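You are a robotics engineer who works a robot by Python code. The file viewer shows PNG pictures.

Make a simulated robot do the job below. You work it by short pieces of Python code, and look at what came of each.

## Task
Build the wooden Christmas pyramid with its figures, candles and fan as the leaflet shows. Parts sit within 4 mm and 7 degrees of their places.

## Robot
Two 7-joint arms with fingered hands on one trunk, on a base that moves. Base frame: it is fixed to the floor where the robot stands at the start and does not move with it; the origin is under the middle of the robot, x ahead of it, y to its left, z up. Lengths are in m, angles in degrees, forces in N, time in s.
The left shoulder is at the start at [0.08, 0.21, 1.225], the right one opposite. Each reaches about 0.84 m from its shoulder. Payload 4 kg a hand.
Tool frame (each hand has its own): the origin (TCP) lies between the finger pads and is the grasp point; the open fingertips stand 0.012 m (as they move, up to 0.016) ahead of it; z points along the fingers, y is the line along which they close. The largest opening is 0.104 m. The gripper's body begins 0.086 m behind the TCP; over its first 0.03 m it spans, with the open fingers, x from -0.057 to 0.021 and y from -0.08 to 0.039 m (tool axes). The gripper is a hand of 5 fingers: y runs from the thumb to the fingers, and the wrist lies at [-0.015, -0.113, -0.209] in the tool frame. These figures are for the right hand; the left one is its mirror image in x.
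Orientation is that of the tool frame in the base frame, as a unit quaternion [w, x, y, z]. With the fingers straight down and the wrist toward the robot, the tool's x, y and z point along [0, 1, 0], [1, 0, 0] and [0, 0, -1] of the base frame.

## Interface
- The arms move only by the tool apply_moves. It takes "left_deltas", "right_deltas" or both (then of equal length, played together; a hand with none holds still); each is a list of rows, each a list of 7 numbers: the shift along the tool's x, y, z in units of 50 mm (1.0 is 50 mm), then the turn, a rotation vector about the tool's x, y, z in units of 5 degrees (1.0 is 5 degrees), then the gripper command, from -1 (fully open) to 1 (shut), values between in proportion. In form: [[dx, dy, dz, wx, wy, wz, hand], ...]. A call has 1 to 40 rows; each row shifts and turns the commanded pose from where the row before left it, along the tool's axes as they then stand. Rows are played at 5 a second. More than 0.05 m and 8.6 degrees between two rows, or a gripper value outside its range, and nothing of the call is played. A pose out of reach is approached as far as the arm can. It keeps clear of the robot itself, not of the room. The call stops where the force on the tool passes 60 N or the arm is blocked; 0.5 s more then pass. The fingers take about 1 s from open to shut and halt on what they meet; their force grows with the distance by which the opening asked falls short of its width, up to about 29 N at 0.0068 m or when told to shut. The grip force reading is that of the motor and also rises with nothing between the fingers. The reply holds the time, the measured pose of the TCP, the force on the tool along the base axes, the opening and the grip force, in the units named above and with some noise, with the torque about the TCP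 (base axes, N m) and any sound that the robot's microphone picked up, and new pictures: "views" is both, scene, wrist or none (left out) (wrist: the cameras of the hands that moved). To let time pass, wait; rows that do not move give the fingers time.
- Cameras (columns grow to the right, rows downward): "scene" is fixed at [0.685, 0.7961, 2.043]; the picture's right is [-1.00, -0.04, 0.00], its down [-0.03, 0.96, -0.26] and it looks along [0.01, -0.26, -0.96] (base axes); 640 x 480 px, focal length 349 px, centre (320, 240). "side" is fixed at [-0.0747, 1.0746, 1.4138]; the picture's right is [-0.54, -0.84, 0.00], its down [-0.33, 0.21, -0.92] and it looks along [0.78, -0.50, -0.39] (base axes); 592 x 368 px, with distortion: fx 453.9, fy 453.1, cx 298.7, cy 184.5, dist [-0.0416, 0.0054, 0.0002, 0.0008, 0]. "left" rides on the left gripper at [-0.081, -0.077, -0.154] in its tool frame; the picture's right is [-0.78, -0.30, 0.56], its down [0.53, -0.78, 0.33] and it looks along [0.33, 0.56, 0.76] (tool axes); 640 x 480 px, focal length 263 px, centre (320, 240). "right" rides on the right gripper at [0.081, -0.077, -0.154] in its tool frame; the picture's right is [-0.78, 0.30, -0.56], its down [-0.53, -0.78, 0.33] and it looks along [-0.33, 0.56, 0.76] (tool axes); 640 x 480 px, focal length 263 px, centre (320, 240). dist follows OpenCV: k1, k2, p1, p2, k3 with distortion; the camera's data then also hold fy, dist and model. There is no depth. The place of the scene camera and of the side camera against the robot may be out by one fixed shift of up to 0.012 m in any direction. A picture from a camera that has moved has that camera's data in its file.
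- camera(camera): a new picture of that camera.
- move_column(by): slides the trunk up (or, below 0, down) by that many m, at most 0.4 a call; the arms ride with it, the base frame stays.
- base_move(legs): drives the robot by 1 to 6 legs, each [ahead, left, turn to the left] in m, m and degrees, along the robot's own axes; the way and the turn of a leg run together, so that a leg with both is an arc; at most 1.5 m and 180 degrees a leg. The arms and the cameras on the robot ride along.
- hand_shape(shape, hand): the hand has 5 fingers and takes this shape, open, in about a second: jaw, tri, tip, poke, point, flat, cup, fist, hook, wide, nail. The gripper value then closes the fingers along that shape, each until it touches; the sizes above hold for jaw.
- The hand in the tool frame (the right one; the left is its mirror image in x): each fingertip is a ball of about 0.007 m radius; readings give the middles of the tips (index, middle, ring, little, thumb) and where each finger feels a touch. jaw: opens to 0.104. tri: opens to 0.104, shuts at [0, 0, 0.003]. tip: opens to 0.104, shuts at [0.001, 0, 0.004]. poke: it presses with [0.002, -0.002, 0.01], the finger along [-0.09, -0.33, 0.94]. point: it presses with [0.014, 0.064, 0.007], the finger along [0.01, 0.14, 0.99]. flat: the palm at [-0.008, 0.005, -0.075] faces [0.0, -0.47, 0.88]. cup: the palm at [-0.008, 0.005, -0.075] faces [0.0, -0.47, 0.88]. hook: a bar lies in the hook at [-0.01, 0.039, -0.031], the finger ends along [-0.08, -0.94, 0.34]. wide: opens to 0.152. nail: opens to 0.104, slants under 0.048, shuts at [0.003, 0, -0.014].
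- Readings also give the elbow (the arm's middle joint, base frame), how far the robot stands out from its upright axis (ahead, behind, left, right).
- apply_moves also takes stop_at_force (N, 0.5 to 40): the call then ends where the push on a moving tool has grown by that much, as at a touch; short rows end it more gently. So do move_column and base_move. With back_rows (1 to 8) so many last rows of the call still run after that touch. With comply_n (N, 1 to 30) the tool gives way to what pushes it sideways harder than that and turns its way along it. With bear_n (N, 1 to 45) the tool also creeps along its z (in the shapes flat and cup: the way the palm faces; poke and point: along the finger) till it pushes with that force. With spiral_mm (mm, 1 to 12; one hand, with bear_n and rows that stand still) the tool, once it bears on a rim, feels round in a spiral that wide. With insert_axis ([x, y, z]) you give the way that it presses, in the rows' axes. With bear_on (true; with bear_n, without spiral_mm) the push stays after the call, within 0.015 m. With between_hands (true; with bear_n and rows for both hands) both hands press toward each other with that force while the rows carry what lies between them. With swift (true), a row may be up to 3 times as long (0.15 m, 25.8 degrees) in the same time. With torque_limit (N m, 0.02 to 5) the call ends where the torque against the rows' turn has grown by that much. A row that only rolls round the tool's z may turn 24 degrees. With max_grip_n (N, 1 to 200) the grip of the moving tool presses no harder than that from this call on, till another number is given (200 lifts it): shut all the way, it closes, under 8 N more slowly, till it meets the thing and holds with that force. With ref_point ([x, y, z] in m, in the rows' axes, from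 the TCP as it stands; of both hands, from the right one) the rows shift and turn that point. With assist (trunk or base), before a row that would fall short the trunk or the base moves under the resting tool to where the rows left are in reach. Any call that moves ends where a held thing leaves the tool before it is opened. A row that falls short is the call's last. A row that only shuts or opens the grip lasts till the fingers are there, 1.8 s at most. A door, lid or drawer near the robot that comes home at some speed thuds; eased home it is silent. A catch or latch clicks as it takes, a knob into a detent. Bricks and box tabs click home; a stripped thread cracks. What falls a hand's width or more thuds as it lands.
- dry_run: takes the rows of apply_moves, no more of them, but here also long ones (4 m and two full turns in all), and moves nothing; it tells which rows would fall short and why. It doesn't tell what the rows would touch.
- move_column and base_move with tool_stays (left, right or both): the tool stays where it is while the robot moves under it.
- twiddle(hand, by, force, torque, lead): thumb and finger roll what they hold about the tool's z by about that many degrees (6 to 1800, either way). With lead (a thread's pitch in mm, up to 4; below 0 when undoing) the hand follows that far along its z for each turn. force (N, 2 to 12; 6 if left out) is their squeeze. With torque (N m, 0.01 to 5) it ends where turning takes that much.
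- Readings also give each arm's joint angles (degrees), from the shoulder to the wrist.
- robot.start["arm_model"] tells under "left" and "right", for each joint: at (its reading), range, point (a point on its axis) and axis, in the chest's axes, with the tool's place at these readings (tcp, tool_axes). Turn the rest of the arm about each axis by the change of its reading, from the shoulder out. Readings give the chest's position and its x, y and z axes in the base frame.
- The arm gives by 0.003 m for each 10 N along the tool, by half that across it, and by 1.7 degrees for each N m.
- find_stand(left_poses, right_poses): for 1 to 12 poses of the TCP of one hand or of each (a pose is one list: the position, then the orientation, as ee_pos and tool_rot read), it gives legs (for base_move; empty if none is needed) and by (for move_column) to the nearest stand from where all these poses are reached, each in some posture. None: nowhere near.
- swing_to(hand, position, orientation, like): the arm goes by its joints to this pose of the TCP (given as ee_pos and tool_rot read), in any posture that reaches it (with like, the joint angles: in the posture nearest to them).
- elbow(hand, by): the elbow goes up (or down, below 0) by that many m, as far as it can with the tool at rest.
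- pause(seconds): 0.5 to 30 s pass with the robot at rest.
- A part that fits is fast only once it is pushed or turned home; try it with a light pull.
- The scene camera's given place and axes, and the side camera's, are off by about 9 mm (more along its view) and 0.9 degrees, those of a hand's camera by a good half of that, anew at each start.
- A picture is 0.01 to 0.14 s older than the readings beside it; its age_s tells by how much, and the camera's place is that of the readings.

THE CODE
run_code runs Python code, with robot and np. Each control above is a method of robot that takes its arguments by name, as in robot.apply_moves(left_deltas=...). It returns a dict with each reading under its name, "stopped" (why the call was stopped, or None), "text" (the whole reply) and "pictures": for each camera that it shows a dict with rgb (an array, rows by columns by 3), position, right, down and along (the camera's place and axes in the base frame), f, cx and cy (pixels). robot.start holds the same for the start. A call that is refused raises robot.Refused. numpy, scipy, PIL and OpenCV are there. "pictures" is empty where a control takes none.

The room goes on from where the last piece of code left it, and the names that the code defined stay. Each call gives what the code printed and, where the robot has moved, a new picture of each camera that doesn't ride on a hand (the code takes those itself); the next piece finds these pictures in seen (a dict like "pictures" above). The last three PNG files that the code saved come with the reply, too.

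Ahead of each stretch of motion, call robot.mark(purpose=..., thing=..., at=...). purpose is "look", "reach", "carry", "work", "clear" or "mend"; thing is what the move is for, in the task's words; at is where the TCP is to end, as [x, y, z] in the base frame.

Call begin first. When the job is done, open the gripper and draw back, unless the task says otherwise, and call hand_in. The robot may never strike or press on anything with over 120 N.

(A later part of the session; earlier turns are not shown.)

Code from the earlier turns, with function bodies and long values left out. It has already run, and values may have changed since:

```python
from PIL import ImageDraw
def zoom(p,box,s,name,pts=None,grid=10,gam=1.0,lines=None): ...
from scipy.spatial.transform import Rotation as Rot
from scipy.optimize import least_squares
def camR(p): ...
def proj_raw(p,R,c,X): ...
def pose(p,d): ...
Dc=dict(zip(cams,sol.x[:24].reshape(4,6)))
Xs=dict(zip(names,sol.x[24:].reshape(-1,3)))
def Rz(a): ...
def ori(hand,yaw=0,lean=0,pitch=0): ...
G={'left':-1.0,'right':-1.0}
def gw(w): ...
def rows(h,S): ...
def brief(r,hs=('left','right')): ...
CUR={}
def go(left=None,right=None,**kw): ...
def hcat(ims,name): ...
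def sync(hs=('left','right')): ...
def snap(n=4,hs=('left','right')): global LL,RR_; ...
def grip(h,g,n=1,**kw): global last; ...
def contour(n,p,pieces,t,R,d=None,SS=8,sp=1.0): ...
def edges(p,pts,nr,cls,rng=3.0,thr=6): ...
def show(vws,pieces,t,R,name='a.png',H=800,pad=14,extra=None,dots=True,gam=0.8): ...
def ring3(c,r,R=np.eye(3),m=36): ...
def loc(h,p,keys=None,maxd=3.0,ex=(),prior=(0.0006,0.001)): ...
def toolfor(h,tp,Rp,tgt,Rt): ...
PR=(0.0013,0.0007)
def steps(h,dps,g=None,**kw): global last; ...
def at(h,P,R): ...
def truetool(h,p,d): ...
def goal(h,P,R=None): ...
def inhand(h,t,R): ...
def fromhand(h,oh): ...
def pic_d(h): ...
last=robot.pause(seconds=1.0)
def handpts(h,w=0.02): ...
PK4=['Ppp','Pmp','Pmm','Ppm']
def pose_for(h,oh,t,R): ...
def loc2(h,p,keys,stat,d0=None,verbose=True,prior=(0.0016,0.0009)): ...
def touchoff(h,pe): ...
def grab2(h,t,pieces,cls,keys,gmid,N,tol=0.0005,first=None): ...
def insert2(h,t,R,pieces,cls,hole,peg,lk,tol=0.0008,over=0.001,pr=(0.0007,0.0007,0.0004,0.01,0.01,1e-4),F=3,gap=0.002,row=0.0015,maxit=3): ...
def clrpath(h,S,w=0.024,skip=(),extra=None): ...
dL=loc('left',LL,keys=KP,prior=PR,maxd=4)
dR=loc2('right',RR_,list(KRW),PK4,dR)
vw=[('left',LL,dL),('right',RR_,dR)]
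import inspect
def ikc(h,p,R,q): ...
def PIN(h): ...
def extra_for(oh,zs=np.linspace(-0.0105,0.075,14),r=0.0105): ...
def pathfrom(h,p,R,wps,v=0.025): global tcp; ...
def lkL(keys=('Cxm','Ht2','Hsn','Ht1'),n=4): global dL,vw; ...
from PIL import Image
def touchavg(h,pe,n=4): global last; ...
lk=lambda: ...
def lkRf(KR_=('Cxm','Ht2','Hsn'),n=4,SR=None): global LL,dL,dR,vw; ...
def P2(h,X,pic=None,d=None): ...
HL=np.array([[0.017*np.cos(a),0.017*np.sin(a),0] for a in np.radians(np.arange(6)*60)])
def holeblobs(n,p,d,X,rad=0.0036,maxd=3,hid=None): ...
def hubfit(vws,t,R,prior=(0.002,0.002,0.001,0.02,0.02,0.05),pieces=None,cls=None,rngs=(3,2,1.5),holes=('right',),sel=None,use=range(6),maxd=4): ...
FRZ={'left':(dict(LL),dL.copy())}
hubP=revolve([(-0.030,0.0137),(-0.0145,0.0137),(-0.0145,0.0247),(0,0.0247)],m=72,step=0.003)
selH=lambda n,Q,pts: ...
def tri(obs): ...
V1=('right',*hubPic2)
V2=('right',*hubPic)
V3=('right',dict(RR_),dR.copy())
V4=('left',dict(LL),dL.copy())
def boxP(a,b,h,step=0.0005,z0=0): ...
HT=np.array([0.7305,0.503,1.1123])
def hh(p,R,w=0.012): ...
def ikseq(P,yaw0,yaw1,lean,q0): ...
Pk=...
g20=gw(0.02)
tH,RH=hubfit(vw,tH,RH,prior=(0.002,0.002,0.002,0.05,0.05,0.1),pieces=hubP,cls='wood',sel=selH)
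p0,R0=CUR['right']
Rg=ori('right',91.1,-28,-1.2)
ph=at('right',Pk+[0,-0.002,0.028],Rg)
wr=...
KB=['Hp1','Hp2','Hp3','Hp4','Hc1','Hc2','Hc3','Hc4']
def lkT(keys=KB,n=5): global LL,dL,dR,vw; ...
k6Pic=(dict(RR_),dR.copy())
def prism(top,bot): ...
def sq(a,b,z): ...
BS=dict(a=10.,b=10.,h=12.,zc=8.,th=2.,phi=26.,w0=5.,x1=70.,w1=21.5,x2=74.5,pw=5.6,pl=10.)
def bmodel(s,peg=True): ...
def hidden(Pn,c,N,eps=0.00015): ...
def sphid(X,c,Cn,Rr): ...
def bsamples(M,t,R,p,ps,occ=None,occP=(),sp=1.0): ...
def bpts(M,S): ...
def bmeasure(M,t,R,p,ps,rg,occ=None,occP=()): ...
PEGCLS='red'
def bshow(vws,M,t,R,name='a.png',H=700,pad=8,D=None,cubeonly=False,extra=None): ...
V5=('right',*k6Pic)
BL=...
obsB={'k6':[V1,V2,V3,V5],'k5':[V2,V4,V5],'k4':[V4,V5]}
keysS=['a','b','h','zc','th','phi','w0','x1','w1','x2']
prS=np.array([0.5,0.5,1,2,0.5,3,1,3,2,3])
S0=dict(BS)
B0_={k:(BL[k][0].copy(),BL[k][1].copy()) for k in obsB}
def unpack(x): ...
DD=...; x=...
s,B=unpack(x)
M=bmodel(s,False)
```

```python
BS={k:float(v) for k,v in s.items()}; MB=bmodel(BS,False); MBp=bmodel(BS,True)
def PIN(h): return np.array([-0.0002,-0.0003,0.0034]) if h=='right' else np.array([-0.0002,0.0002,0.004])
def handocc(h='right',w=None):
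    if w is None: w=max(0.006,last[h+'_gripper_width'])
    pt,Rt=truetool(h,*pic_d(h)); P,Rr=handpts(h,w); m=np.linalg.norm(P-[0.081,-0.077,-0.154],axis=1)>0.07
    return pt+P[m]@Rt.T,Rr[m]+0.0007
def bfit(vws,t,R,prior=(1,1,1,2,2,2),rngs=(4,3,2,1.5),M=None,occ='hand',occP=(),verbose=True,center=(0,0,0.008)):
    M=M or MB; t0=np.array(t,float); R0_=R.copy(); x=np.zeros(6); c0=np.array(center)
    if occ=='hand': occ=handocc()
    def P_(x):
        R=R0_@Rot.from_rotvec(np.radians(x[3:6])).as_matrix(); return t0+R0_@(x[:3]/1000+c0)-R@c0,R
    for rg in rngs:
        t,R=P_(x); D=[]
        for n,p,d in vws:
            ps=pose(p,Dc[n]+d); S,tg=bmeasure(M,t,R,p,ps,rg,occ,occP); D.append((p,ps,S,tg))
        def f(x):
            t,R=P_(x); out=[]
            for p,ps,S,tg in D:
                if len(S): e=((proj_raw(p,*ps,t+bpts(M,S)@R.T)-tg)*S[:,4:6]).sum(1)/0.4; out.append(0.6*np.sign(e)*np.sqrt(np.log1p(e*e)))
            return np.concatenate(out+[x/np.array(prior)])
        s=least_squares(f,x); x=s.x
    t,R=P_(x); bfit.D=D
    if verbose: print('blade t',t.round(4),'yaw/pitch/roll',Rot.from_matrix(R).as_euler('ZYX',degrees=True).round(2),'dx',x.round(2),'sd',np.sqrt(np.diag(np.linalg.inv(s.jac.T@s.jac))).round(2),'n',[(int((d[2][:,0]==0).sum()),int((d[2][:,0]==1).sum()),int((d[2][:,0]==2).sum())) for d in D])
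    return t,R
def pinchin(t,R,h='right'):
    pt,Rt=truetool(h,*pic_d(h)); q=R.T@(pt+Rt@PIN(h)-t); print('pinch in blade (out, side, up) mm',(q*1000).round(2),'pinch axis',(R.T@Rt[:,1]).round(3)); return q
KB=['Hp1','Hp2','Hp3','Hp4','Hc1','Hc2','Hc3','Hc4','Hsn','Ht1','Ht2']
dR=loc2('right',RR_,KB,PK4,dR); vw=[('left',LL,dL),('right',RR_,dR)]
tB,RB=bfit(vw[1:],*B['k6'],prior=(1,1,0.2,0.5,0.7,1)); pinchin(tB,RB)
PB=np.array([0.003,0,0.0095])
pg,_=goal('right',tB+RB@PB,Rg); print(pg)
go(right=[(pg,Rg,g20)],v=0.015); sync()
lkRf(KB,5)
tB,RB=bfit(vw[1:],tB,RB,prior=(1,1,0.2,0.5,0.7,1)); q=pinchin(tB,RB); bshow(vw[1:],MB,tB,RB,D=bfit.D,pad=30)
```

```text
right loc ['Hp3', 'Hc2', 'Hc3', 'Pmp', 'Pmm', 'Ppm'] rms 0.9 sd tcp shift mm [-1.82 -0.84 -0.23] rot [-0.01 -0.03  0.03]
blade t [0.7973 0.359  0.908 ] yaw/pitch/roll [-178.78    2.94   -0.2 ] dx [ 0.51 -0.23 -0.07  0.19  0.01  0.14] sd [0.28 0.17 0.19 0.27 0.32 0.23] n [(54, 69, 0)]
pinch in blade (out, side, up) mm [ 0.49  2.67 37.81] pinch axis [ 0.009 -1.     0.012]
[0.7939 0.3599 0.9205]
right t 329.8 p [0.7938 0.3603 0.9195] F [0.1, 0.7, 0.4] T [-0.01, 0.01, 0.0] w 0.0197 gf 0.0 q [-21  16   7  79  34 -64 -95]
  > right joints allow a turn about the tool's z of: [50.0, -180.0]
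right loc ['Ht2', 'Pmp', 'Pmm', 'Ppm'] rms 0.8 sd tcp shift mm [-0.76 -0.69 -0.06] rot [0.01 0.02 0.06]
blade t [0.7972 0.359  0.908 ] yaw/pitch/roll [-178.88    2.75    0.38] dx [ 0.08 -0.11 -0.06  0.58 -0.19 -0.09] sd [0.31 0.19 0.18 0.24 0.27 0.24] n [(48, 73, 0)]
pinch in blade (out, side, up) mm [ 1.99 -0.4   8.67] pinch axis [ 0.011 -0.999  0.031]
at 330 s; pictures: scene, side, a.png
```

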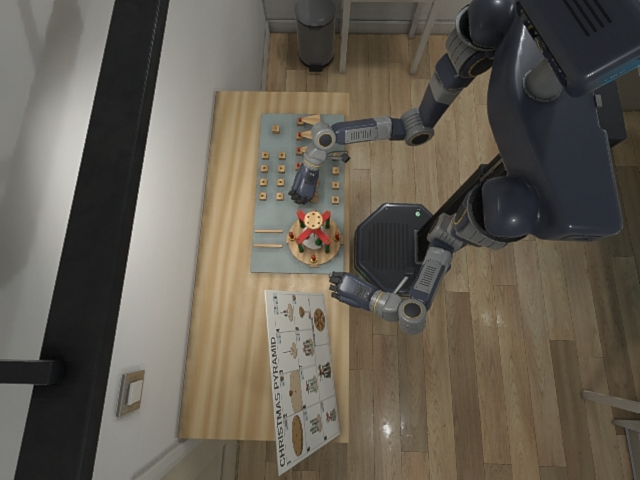

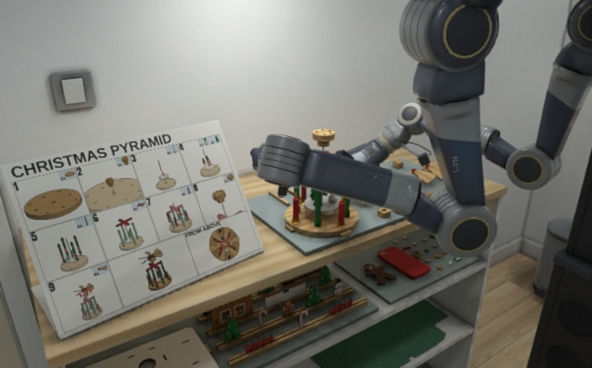

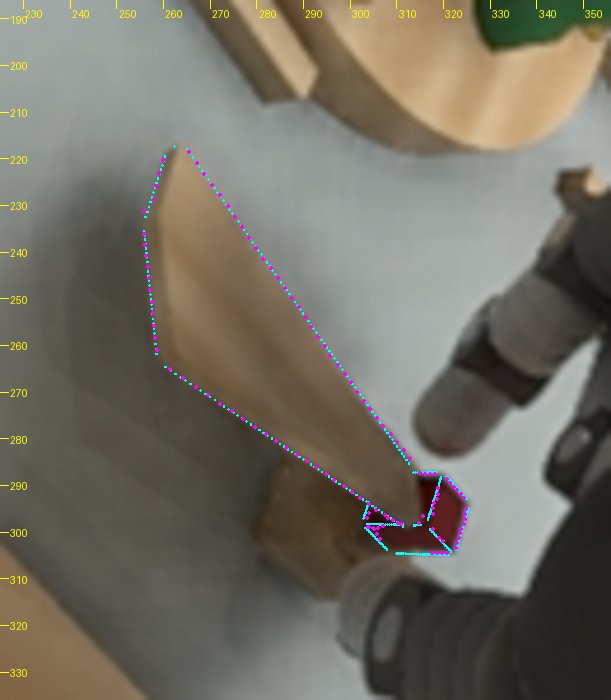

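```python
grip('right',1.0,2,max_grip_n=7)
lkRf(KB,5)
tB,RB=bfit(vw[1:],tB,RB,prior=(0.5,1,0.3,2,2,2)); q=pinchin(tB,RB); bshow(vw[1:],MB,tB,RB,D=bfit.D,pad=30)
def touchin(t,R,h='right'):
    pt,Rt=truetool(h,*pic_d(h)); T=last[h+'_touch']
    print('touch in blade',[(R.T@(pt+Rt@np.array(x)-t)*1000).round(1).tolist() for x in T if isinstance(x,(list,tuple,np.ndarray))])
touchin(tB,RB); oh=inhand('right',tB,RB)
```

```text
right t 331.1 p [0.794  0.3602 0.9198] F [-0.2, -0.8, 0.0] T [-0.04, -0.02, 0.02] w 0.0082 gf 6.9 q [-21  16   7  79  34 -64 -95]
  > left_mean force: [0.12, 0.21, -0.14]
  > right_mean force: [0.1, 0.07, 0.11]
  > right_touch: [[0.002, 0.0058, 0.0033], -, -, -, [0.0007, -0.0043, 0.0037]]
  > right joints allow a turn about the tool's z of: [50.0, -180.0]
  tips [[0.0011, 0.0111, 0.0036], [-0.0005, -0.0091, 0.0031]]
right loc ['Ht2', 'Pmp', 'Pmm', 'Ppm'] rms 1.0 sd tcp shift mm [-0.67 -0.69  0.01] rot [0.02 0.02 0.05]
blade t [0.7974 0.3593 0.9081] yaw/pitch/roll [-178.67    2.32    3.23] dx [-0.22 -0.61  0.13  2.84 -0.42  0.22] sd [0.32 0.27 0.24 0.27 0.3  0.34] n [(19, 67, 0)]
pinch in blade (out, side, up) mm [1.91 0.37 8.86] pinch axis [ 0.007 -0.997  0.08 ]
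touch in blade [[4.0, -5.8, 8.5], [2.6, 4.3, 7.9]]
at 331 s; pictures: scene, side, a.png
```

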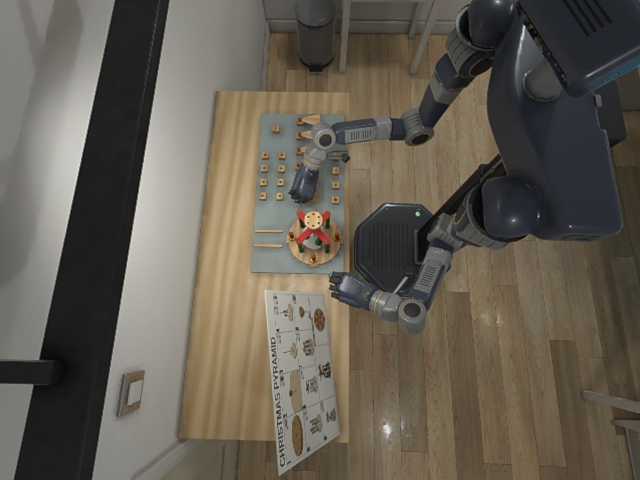

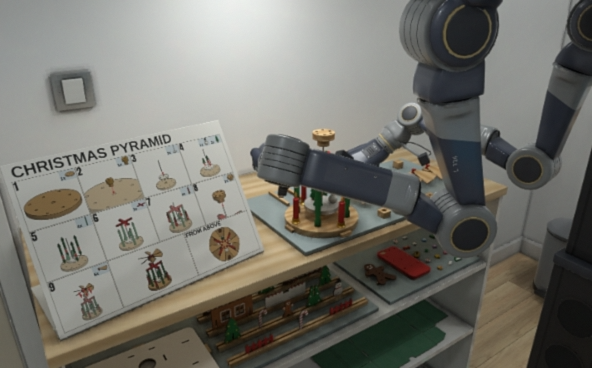

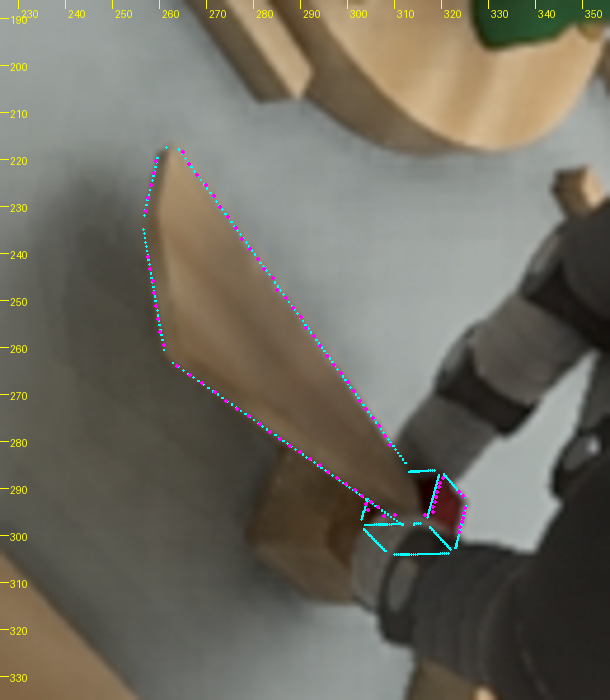

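```python
sync(); p0,R0=CUR['right']
robot.mark(purpose='carry',thing='blade',at=(HT+[0,-0.02,0.012]).round(4).tolist())
go(right=[(p0+[0,0,0.028],R0,1.0)],v=0.012); sync()
lkRf(KB,5)
tB,RB=bfit(vw[1:],*fromhand('right',oh),prior=(0.5,0.5,0.5,3,3,2),rngs=(5,4,3,2,1.5)); q=pinchin(tB,RB); touchin(tB,RB); bshow(vw[1:],MBp,tB,RB,D=bfit.D,pad=30)
zoom(RR_,(280,275,335,320),16,'b.png',gam=0.6)
```

```text
right t 332.3 p [0.793  0.3605 0.9479] F [0.0, 0.6, 0.6] T [0.0, 0.03, 0.0] w 0.0075 gf 7.3 q [-23  17  10  84  32 -69 -92]
  > right_touch: [[0.0007, 0.0054, 0.0029], -, -, -, [0.0, -0.0041, 0.0028]]
  > right joints allow a turn about the tool's z of: [50.0, -180.0]
right loc ['Hp3', 'Hp4', 'Hc3', 'Hc4', 'Ht2', 'Pmp', 'Pmm', 'Ppm'] rms 2.0 sd tcp shift mm [-0.59 -0.94  0.17] rot [-0.05  0.04 -0.03]
blade t [0.7968 0.3594 0.9367] yaw/pitch/roll [-178.84    3.12    2.63] dx [-0.25  0.03  0.35 -0.67  0.81 -0.13] sd [0.35 0.28 0.27 0.29 0.31 0.35] n [(17, 68, 0)]
pinch in blade (out, side, up) mm [2.15 0.33 8.55] pinch axis [ 0.009 -0.998  0.069]
touch in blade [[3.2, -5.3, 9.0], [2.6, 4.2, 8.7]]
at 332 s; pictures: scene, side, a.png, b.png
```

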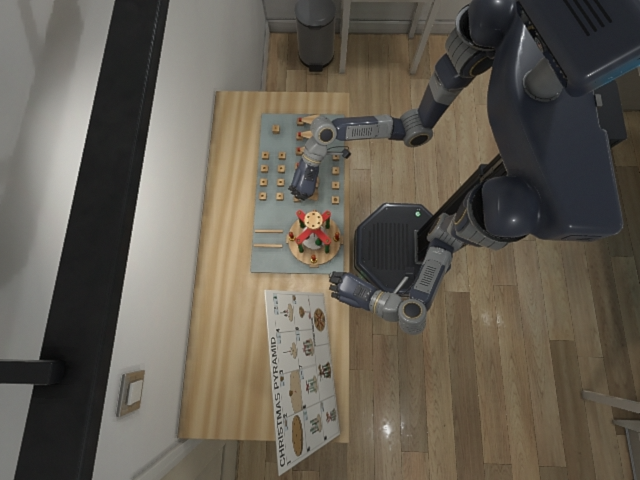

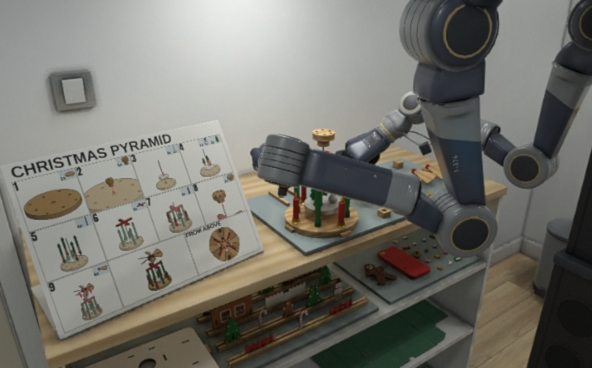

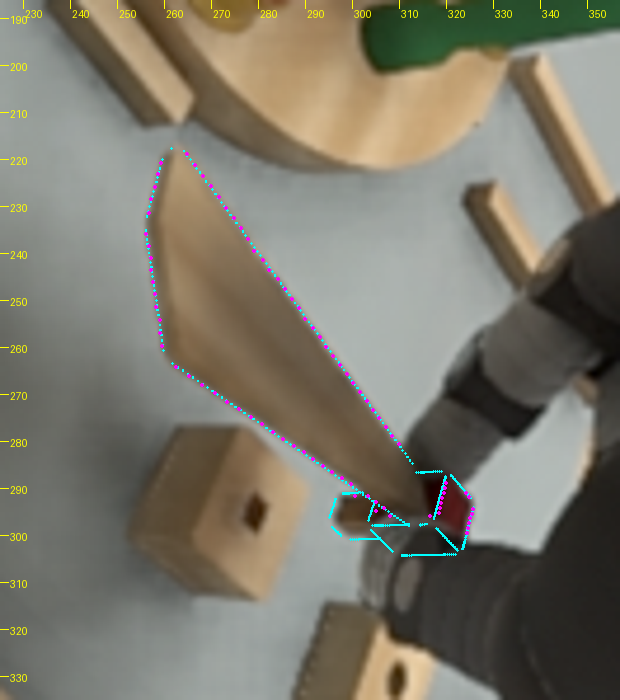

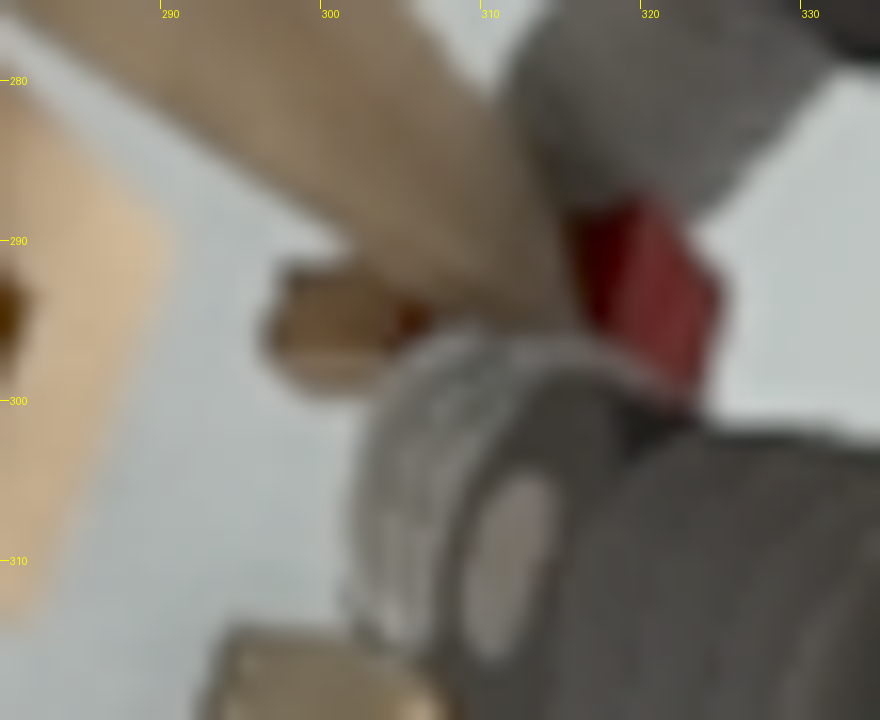

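```python
BS['pw']=5.0; BS['pl']=9.5; MBp=bmodel(BS,True)
src=inspect.getsource(bmeasure).replace("[(((S[:,0]==0)|(S[:,0]==2))&(S[:,6]==1),PEGCLS,6),","[((S[:,0]==0)&(S[:,6]==1),'red',6),(S[:,0]==2,None,8),"); exec(src)
oh=inhand('right',tB,RB); sync(); p0,R0=CUR['right']
def slot(i,tH_=None,RH_=None):
    tH_=tH if tH_ is None else tH_; RH_=RH if RH_ is None else RH_
    return tH_+RH_@HL[i],RH_@Rz(60*i)
def exB(oh):
    Q=[[0,0,0.006],[0,0,-0.006]]+[[x,s*(0.004+0.215*(x-0.005))*0.9,0.0078+s*0.5*(0.004+0.215*(x-0.005))*0.9] for x in np.arange(0.015,0.0751,0.008) for s in (-1,0,1)]
    return oh[0]+np.array(Q)@oh[1].T,np.r_[0.008,0.004,[0.004]*(len(Q)-2)]
ts,Rs=slot(4); PLN=0.0095
pP,RP=pose_for('right',oh,ts+[0,0,PLN+0.009],Rs); print(pP,ts)
def between(Ra,Rb,f): return Ra@Rot.from_rotvec(Rot.from_matrix(Ra.T@Rb).as_rotvec()*f).as_matrix()
wp=[(np.array([0.795,0.34,1.03]),between(R0,RP,0.15),1),(np.array([0.775,0.38,1.15]),between(R0,RP,0.7),1),(pP+[0,-0.01,0.018],RP,1),(pP,RP,1)]
S=go(right=wp,v=0.025,w=6,blend=0.02,dry=True); clrpath('right',S['right'],0.01,extra=exB(oh))
```

```text
[0.7294 0.4825 1.1427] [0.7291 0.4862 1.1126]
19 rows; every row is in reach
right fingertips at the last pose, as now bent (base frame): [[0.72, 0.483, 1.14], [0.737, 0.466, 1.2], [0.74, 0.479, 1.212], [0.741, 0.488, 1.222], [0.74, 0.484, 1.14]]
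right [(29, 'Cym'), (46, 'Cym'), (63, 'crossB'), (71, 'crossB'), (76, 'crossB'), (79, 'crossB'), (81, 'crossB'), (82, 'crossB'), (84, 'crossB'), (89, 'crossB'), (94, 'crossB'), (96, 'hub'), (90, 'hub'), (75, 'hub'), (59, 'hub'), (41, 'hub'), (26, 'hub'), (11, 'hub'), (0, 'hub')]
at 332 s; pictures: scene, side
```

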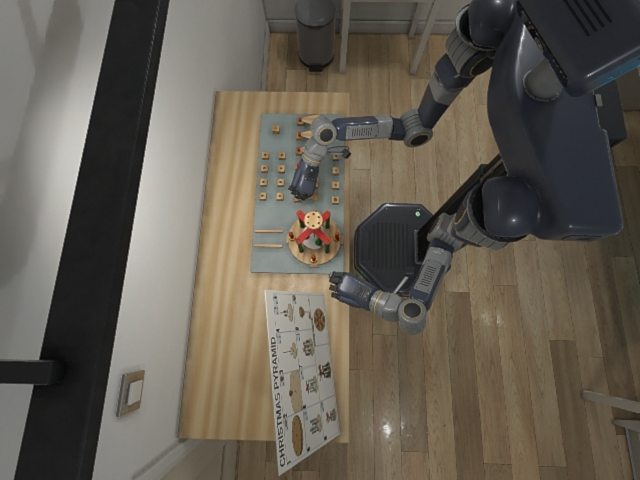

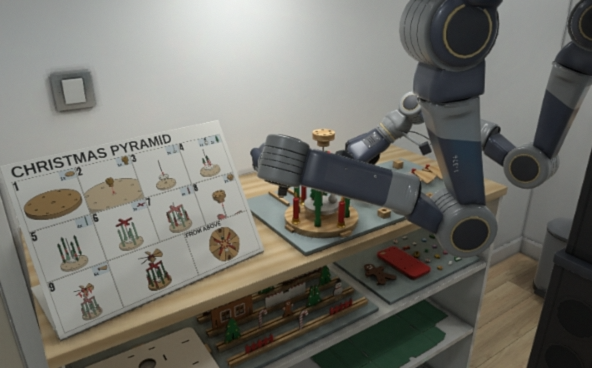

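```python
r=go(right=wp,v=0.025,w=6,blend=0.02); print(r['stopped']); sync()
KR2=('Hsn','Ht2','Hc4','Hp4')
lkRf(KR2,5)
Image.fromarray(np.clip(RR_['rgb'],0,255).astype(np.uint8)).resize((1280,960),Image.LANCZOS).save('b.png')
tB,RB=bfit(vw,*fromhand('right',oh),prior=(1,1,1,2,2,2),M=MBp); q=pinchin(tB,RB); bshow(vw,MBp,tB,RB,D=bfit.D,pad=40,extra=[ring3(tH,0.0247,RH),ring3(ts,0.003,RH)])
```

```text
right t 336.6 p [0.7321 0.4821 1.1434] F [-0.1, 0.2, -0.4] T [0.04, -0.01, 0.0] w 0.0075 gf 6.9 q [ -16   75  -47   35   92 -114 -134]
  > right_touch: [[0.0013, 0.0057, 0.0027], -, -, -, [0.0002, -0.0045, 0.0031]]
  > right joints allow a turn about the tool's z of: [290.0, -40.0]
None
right loc ['Ht2', 'Ppp', 'Pmm', 'Ppm'] rms 1.1 sd tcp shift mm [-2.17 -1.81 -1.48] rot [0.01 0.   0.06]
blade t [0.7294 0.4849 1.1309] yaw/pitch/roll [-88.71  -0.5   -0.12] dx [-0.96 -0.21  0.56 -0.3   0.02  0.29] sd [0.15 0.19 0.13 0.32 0.17 0.29] n [(45, 43, 21), (17, 52, 9)]
pinch in blade (out, side, up) mm [3.11 0.53 7.99] pinch axis [ 0.003 -0.998  0.063]
at 337 s; pictures: scene, side, b.png, a.png
```

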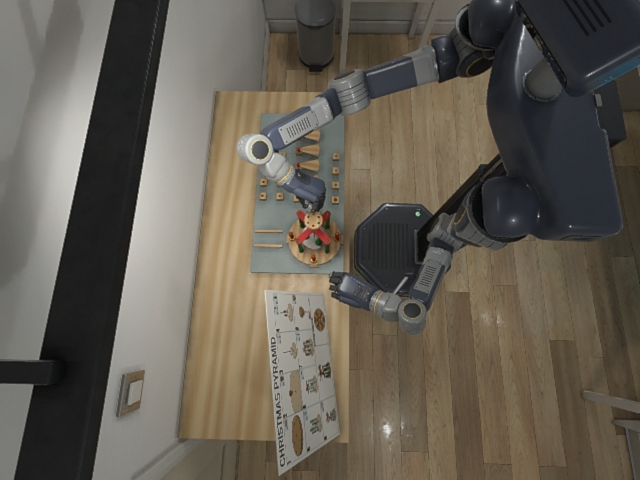

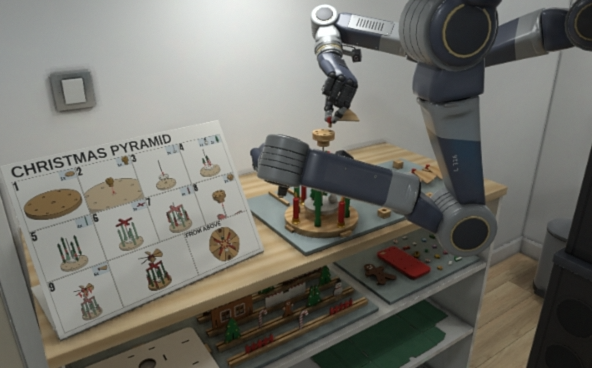

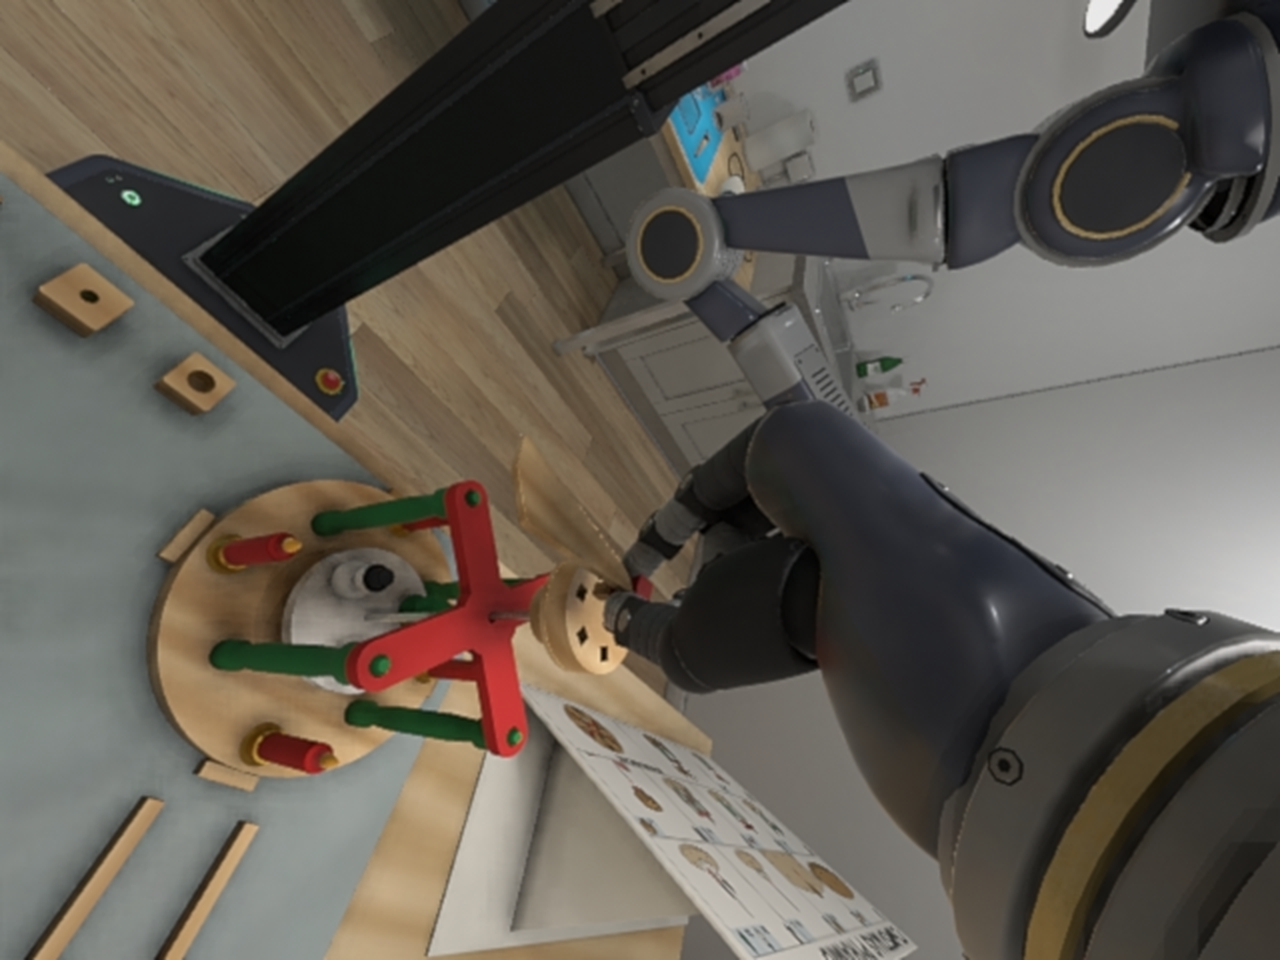

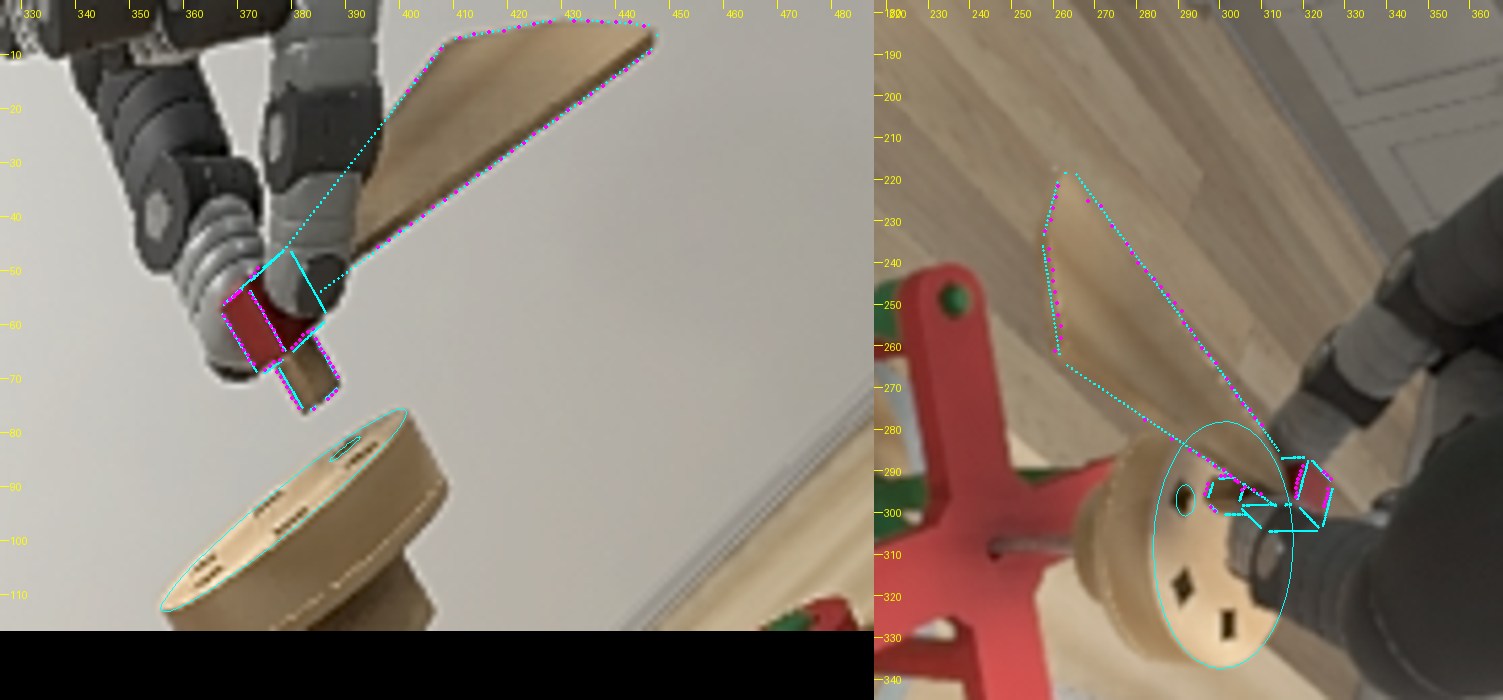

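```python
PLACED={}
def worldplanes(t,R,M):
    out=[]
    for V,E,N in M: n=N[:,:3]@R.T; out.append(np.c_[n,N[:,3]+n@t])
    return out
def rob(e,w=0.6): return w*np.sign(e)*np.sqrt(np.log1p(e*e))
def jfit(tH0,RH0,oh,i,ph=(1,1,0.3,1.5,1.5,4),pb=(0.7,0.5,0.5,2,2,2),pc=0.8,rngs=(4,3,2,1.5),verbose=True,maxd=3.0):
    """hub pose, blade in hand, right-camera shift. returns tH,RH,tB,RB,oh; updates dR"""
    global dR,vw
    tB0,RB0=fromhand('right',oh); psL=pose(LL,Dc['left']+dL); Rr,cr=pose(RR_,Dc['right']+dR); c0=np.array([0.003,0,0.008]); x=np.zeros(16); d0=dR.copy(); occ0=handocc()
    def U(x):
        RH=Rot.from_rotvec(np.radians(x[3:6])).as_matrix()@RH0; tH=tH0+x[:3]/1000; sh=x[12:15]/1000
        RB=RB0@Rot.from_rotvec(np.radians(x[9:12])).as_matrix(); tB=tB0+sh+RB0@(x[6:9]/1000+c0)-RB@c0
        return tH,RH,tB,RB,(Rr,cr+sh)
    pl=[]
    for k,(t_,R_) in PLACED.items():
        if k!=i: pl+=worldplanes(t_,R_,MB)
    for rg in rngs:
        tH,RH,tB,RB,psR=U(x); occ=(occ0[0]+x[12:15]/1000,occ0[1]); dcur=d0+np.r_[Rr.T@x[12:15]/1000,0,0,0]
        # hub disc as occluder for the peg
        th=np.arange(24)*np.pi/12; disc=np.vstack([np.c_[np.cos(th),np.sin(th),0*th,0*th+0.0245],[0,0,1,-0.0003],[0,0,-1,0.0145]]); n=disc[:,:3]@RH.T; disc=np.c_[n,disc[:,3]+n@tH]
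        D=[(p,ps,*bmeasure(MBp,tB,RB,p,ps,rg,occ,pl+[disc])) for p,ps in ((LL,psL),(RR_,psR))]
        allp=pl+worldplanes(tB,RB,MBp)
        def vis(X,c,eps=-0.0007):
            ok=~sphid(X,c,*occ)
            for N in allp: ok&=~hidden(X,c,N,eps=eps)
            return ok
        HS=[]
        for n_,p,d,ps in (('left',LL,dL,psL),('right',RR_,dcur,psR)):
            pts,nr,Q,dl,_=contour(n_,p,hubP,tH,RH,d); off,good=edges(p,pts,nr,'wood',min(rg,3)); good&=vis(tH+Q@RH.T,ps[1])&(Q[:,2]<-0.001)
            HS.append((p,Q[good],nr[good],(pts+nr*off[:,None]-dl)[good],(pts+nr*off[:,None])[good]))
        X=tH+HL@RH.T; hv=[j for j in range(6) if j not in PLACED and vis(X[j]+np.array([[0,0,0],[0.004,0,0],[-0.004,0,0],[0,0.004,0],[0,-0.004,0]])+[0,0,0.0003],psR[1],0).all()]
        o={j:u for j,u in holeblobs('right',RR_,dcur,X,maxd=maxd if rg==rngs[0] else 1.5).items() if j in hv}
        def f(x):
            tH,RH,tB,RB,psR=U(x); out=[]
            for (p,_,S,tg),ps in zip(D,(psL,psR)):
                if len(S): out.append(rob(((proj_raw(p,*ps,tB+bpts(MBp,S)@RB.T)-tg)*S[:,4:6]).sum(1)/0.4))
            for (p,Q,nr,tg,_),ps in zip(HS,(psL,psR)):
                if len(Q): out.append(rob((((proj_raw(p,*ps,tH+Q@RH.T)-tg)*nr).sum(1)-0.1)/0.35,0.6 if p is LL else 0.4))
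            if o: out.append(rob((proj_raw(RR_,*psR,tH+HL[list(o)]@RH.T)-np.array(list(o.values()))).ravel()/0.3,2))
            return np.concatenate(out+[x/np.r_[ph,pb,[pc]*3,1]])
        s=least_squares(f,x); x=s.x
    tH,RH,tB,RB,psR=U(x); dR=d0+np.r_[camR(RR_).T@x[12:15]/1000,0,0,0]; vw=[('left',LL,dL),('right',RR_,dR)]; jfit.D=D; jfit.HS=HS; jfit.o=o
    def rel(x):
        tH,RH,tB,RB,_=U(x); ts,Rs=slot(i,tH,RH); return np.r_[Rs.T@(tB-PLN*RB[:,2]-ts)*1000,np.degrees(Rot.from_matrix(Rs.T@RB).as_rotvec())]
    e=rel(x); J=np.array([(rel(x+np.eye(16)[k]*0.01)-e)/0.01 for k in range(16)]).T; sd=np.sqrt(np.diag(J@np.linalg.inv(s.jac.T@s.jac)@J.T)); jfit.e=e
    if verbose:
        print('hub',tH.round(4),'tilt',np.degrees(RH[:2,2]).round(1),'yaw %.1f'%np.degrees(np.arctan2(RH[1,0],RH[0,0])),'| cam',x[12:15].round(2),'| in hand',x[6:12].round(2),'| n',[len(d[2]) for d in D],[len(h[1]) for h in HS],'holes',list(o))
        print('peg tip - hole (out, side, up) mm',e[:3].round(2),'turn (roll,pitch,yaw)',e[3:].round(1),'sd',sd.round(2))
    return tH,RH,tB,RB,inhand('right',tB,RB)
def jshow(tH,RH,tB,RB,i,name='a.png',H=800,r=0.03):
    ims=[]; ts,Rs=slot(i,tH,RH)
    for k,(n,p,d) in enumerate(vw):
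        ps=pose(p,Dc[n]+d); c=proj_raw(p,*ps,(ts+tH)/2+[0,0,0.0]); w=int(r*1.25*p['f']/((ts-ps[1])@ps[0])[2]); lo=np.maximum(c.astype(int)-w,0); hi=lo+2*w; s=H/(2*w)
        L=[proj_raw(p,*ps,slot(j,tH,RH)[0]+sq(0.0062,0.0062,0)[[0,1,2,3,0]]@slot(j,tH,RH)[1].T) for j in range(6) if j not in PLACED]+[contour(n,p,hubP,tH,RH,d)[4][::3]]
        im=zoom(p,(*lo,*hi),s,None,gam=0.7,lines=L); dr=ImageDraw.Draw(im); S=bsamples(MBp,tB,RB,p,ps,sp=0.4)
        for q in proj_raw(p,*ps,tB+bpts(MBp,S)@RB.T): X,Y=(q-lo)*s; dr.ellipse([X-0.8,Y-0.8,X+0.8,Y+0.8],fill=(0,255,0))
        for q in np.vstack([jfit.D[k][3],jfit.HS[k][4]]): X,Y=(q-lo)*s; dr.ellipse([X-1.5,Y-1.5,X+1.5,Y+1.5],fill=(255,0,255))
        ims.append(im)
    return hcat(ims,name)
tH,RH,tB,RB,oh1=jfit(tH,RH,oh,4); jshow(tH,RH,tB,RB,4); pinchin(tB,RB)
```

```text
hub [0.7281 0.5034 1.1125] tilt [ 0.4 -0.7] yaw 32.8 | cam [0.13 0.92 0.47] | in hand [-0.04 -0.28  0.36 -0.48  0.35  0.33] | n [109, 82] [95, 20] holes [4, 5]
peg tip - hole (out, side, up) mm [1.38 0.32 9.45] turn (roll,pitch,yaw) [ 0.1 -0.9 -1.5] sd [0.23 0.24 0.23 0.65 0.44 0.71]
pinch in blade (out, side, up) mm [2.19 0.61 8.18] pinch axis [ 0.002 -0.998  0.06 ]
at 337 s; pictures: a.png
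```

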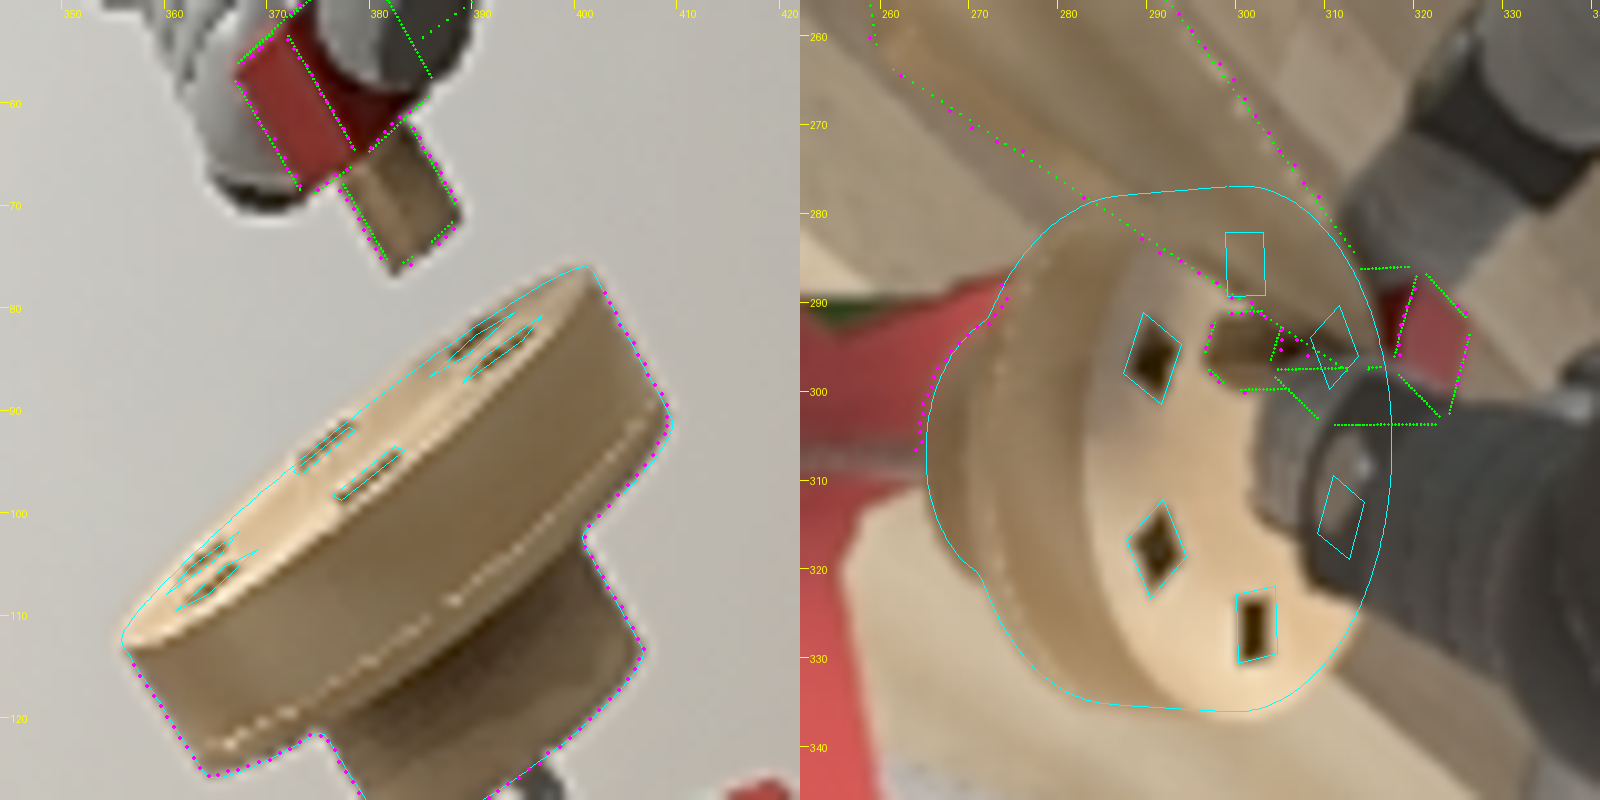

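```python
BS['pw']=5.4; BS['pl']=10.0; PLN=0.010; MBp=bmodel(BS,True)
tH,RH,tB,RB,oh=jfit(tH,RH,oh,4)
def approach(i,gap,gain=0.9,turn=True,n=2):
    global tH,RH,tB,RB,oh
    ts,Rs=slot(i); sync(); tip=tB-PLN*RB[:,2]; tgt=tip+(ts+Rs[:,2]*gap-tip)*np.array([gain,gain,1])
    Rt=Rs if turn else RB
    p,R=toolfor('right',tB,RB,tgt+PLN*Rt[:,2],Rt); p0,R0=CUR['right']
    mid=p0+(p-p0)*[0.7,0.7,0.5]
    S=[(mid,between(R0,R,0.7),G['right']),(p,R,G['right'])]
    global last
    last=robot.apply_moves(right_deltas=rows('right',S)); sync(); brief(last,['right'])
    lkRf(KR2,5); tH,RH,tB,RB,oh=jfit(tH,RH,oh,i,ph=(0.6,0.6,0.2,1,1,1.5),pb=(0.3,0.3,0.3,0.7,0.7,0.7),rngs=(3,2,1.5))
approach(4,0.003); jshow(tH,RH,tB,RB,4,r=0.022)
```

```text
hub [0.7277 0.5036 1.1125] tilt [ 0.6 -0.8] yaw 33.1 | cam [-0.26  0.2   0.08] | in hand [-0.13 -0.38  0.38 -0.48  0.44  0.39] | n [110, 83] [95, 20] holes [4, 5]
peg tip - hole (out, side, up) mm [1.29 0.21 9.03] turn (roll,pitch,yaw) [ 0.3 -0.9 -1.7] sd [0.22 0.24 0.23 0.65 0.44 0.72]
right t 337.4 p [0.7302 0.4844 1.1377] F [-0.1, 0.4, 0.4] T [-0.01, 0.01, -0.02] w 0.0075 gf 7.0 q [ -16   75  -47   33   92 -114 -137]
  > right_touch: [[0.0008, 0.0058, 0.0028], -, -, -, [0.0005, -0.0037, 0.0025]]
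  > right joints allow a turn about the tool's z of: [220.0, -40.0]
right loc ['Ht2', 'Ppp', 'Pmm', 'Ppm'] rms 1.2 sd tcp shift mm [-0.76 -2.65 -1.31] rot [ 0.   -0.    0.03]
hub [0.7277 0.5036 1.1125] tilt [ 0.8 -0.8] yaw 31.9 | cam [-0.1   0.72  0.49] | in hand [-0.06  0.18 -0.14  0.39 -0.09 -0.02] | n [107, 86] [96, 22] holes [5]
peg tip - hole (out, side, up) mm [-0.03  0.34  3.32] turn (roll,pitch,yaw) [ 0.6 -0.2  1.3] sd [0.21 0.24 0.19 0.53 0.41 0.73]
at 337 s; pictures: scene, side, a.png
```

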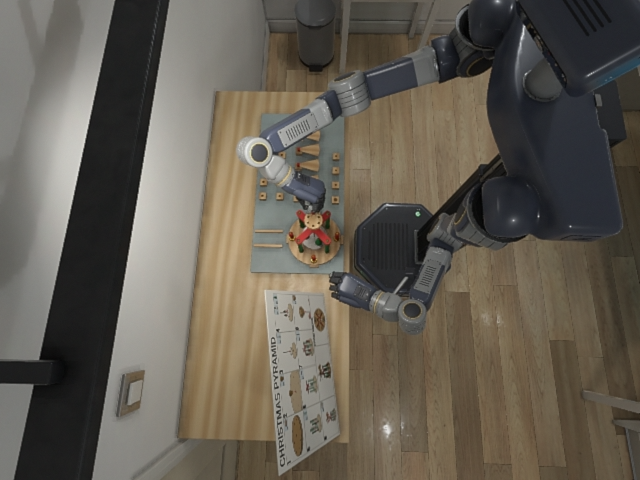

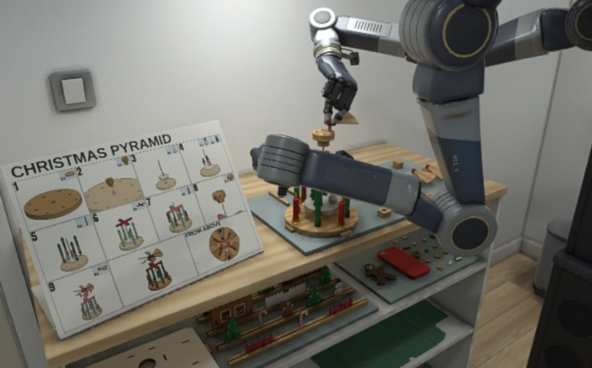

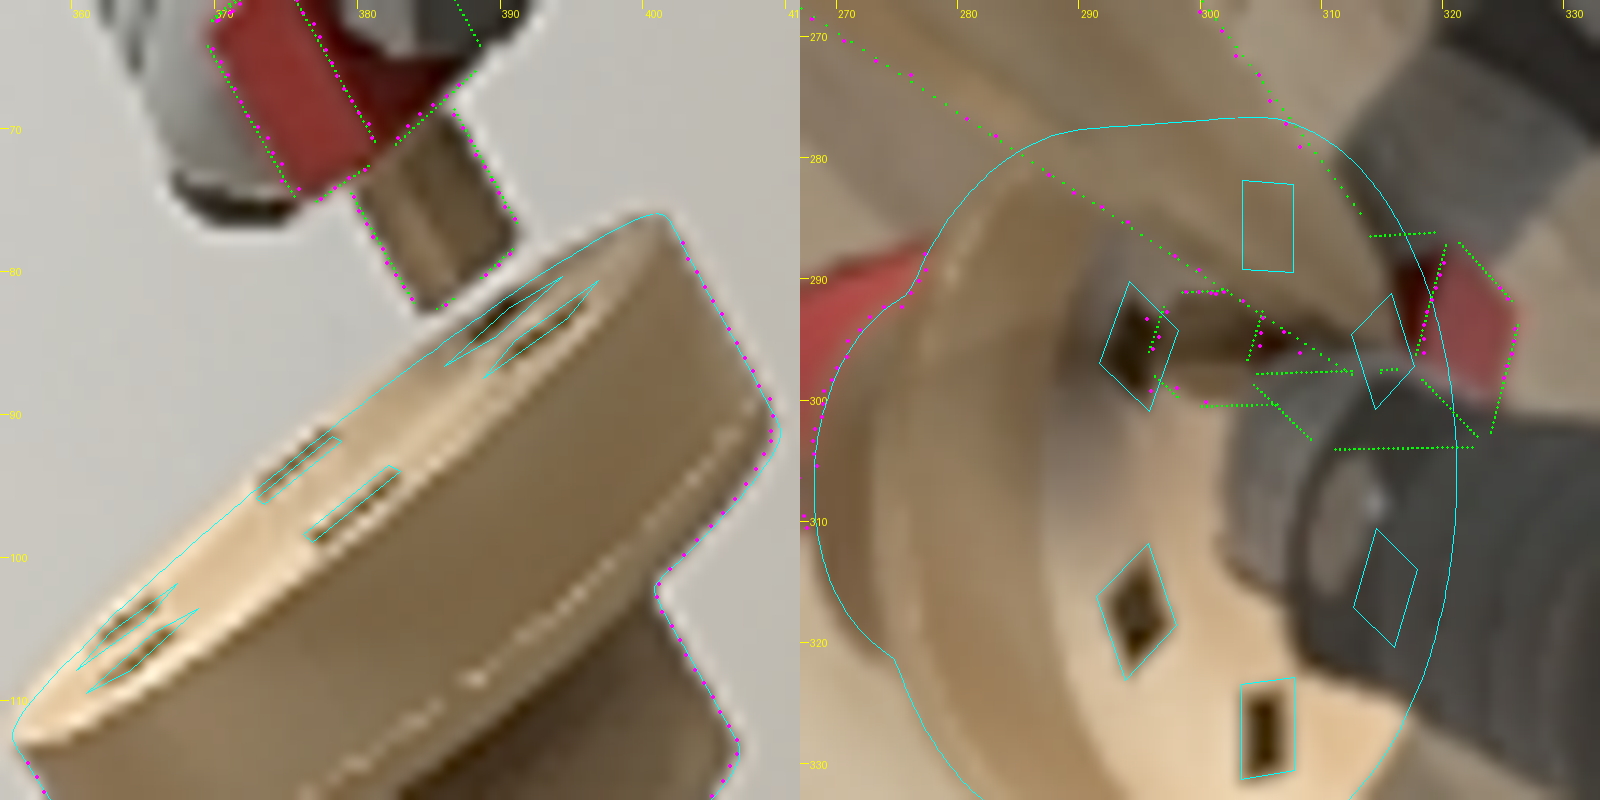

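```python
def plunge(i,depth,F=2.0,row=0.001,gain=0.8):
    global tH,RH,tB,RB,oh
    ts,Rs=slot(i); e=jfit.e[:3]/1000; lat=-Rs[:,:2]@e[:2]*gain; D=e[2]+depth; n=int(np.ceil(D/row))
    dps=[-Rs[:,2]*D/n+(lat if k==0 else 0) for k in range(n)]
    r=steps('right',dps,stop_at_force=F); print('stopped:',r['stopped'])
    lkRf(KR2,5); tH,RH,tB,RB,oh=jfit(tH,RH,oh,i,ph=(1,1,0.3,2,2,2),pb=(0.4,0.4,1.0,2,2,1.5),rngs=(4,3,2,1.5)); jshow(tH,RH,tB,RB,i,r=0.025)
plunge(4,0.0045)
```

```text
right t 339.4 p [0.7312 0.4834 1.1312] F [0.7, -0.7, 0.2] T [-0.02, -0.01, 0.03] w 0.0076 gf 6.8 q [ -17   75  -47   33   92 -114 -138]
STOPPED: stopped in row 8 (right hand): the force on the tool changed by as much as was asked; the commanded pose now lies on the row's line, as far along as the tool got
  > right_touch: [[0.0017, 0.0059, 0.0023], -, -, -, [0.0002, -0.0039, 0.0021]]
  > right joints allow a turn about the tool's z of: [220.0, -40.0]
  > stopped in row 8 (right hand): the force on the tool changed by as much as was asked; the commanded pose now lies on the row's line, as far along as the tool got
stopped: stopped in row 8 (right hand): the force on the tool changed by as much as was asked; the commanded pose now lies on the row's line, as far along as the tool got
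right loc ['Ht2', 'Ppp', 'Pmm', 'Ppm'] rms 1.0 sd tcp shift mm [-1.53 -0.64 -0.11] rot [0.01 0.   0.04]
hub [0.7279 0.5061 1.1123] tilt [-0.8  1. ] yaw 32.2 | cam [-0.18  0.08  0.42] | in hand [-0.18 -0.13  0.53  1.21  6.05 -1.52] | n [97, 83] [94, 25] holes []
peg tip - hole (out, side, up) mm [ 0.11  0.5  -1.42] turn (roll,pitch,yaw) [ 0.4  7.6 -0.6] sd [0.31 0.6  0.29 0.69 0.5  1.38]
at 339 s; pictures: scene, side, a.png
```

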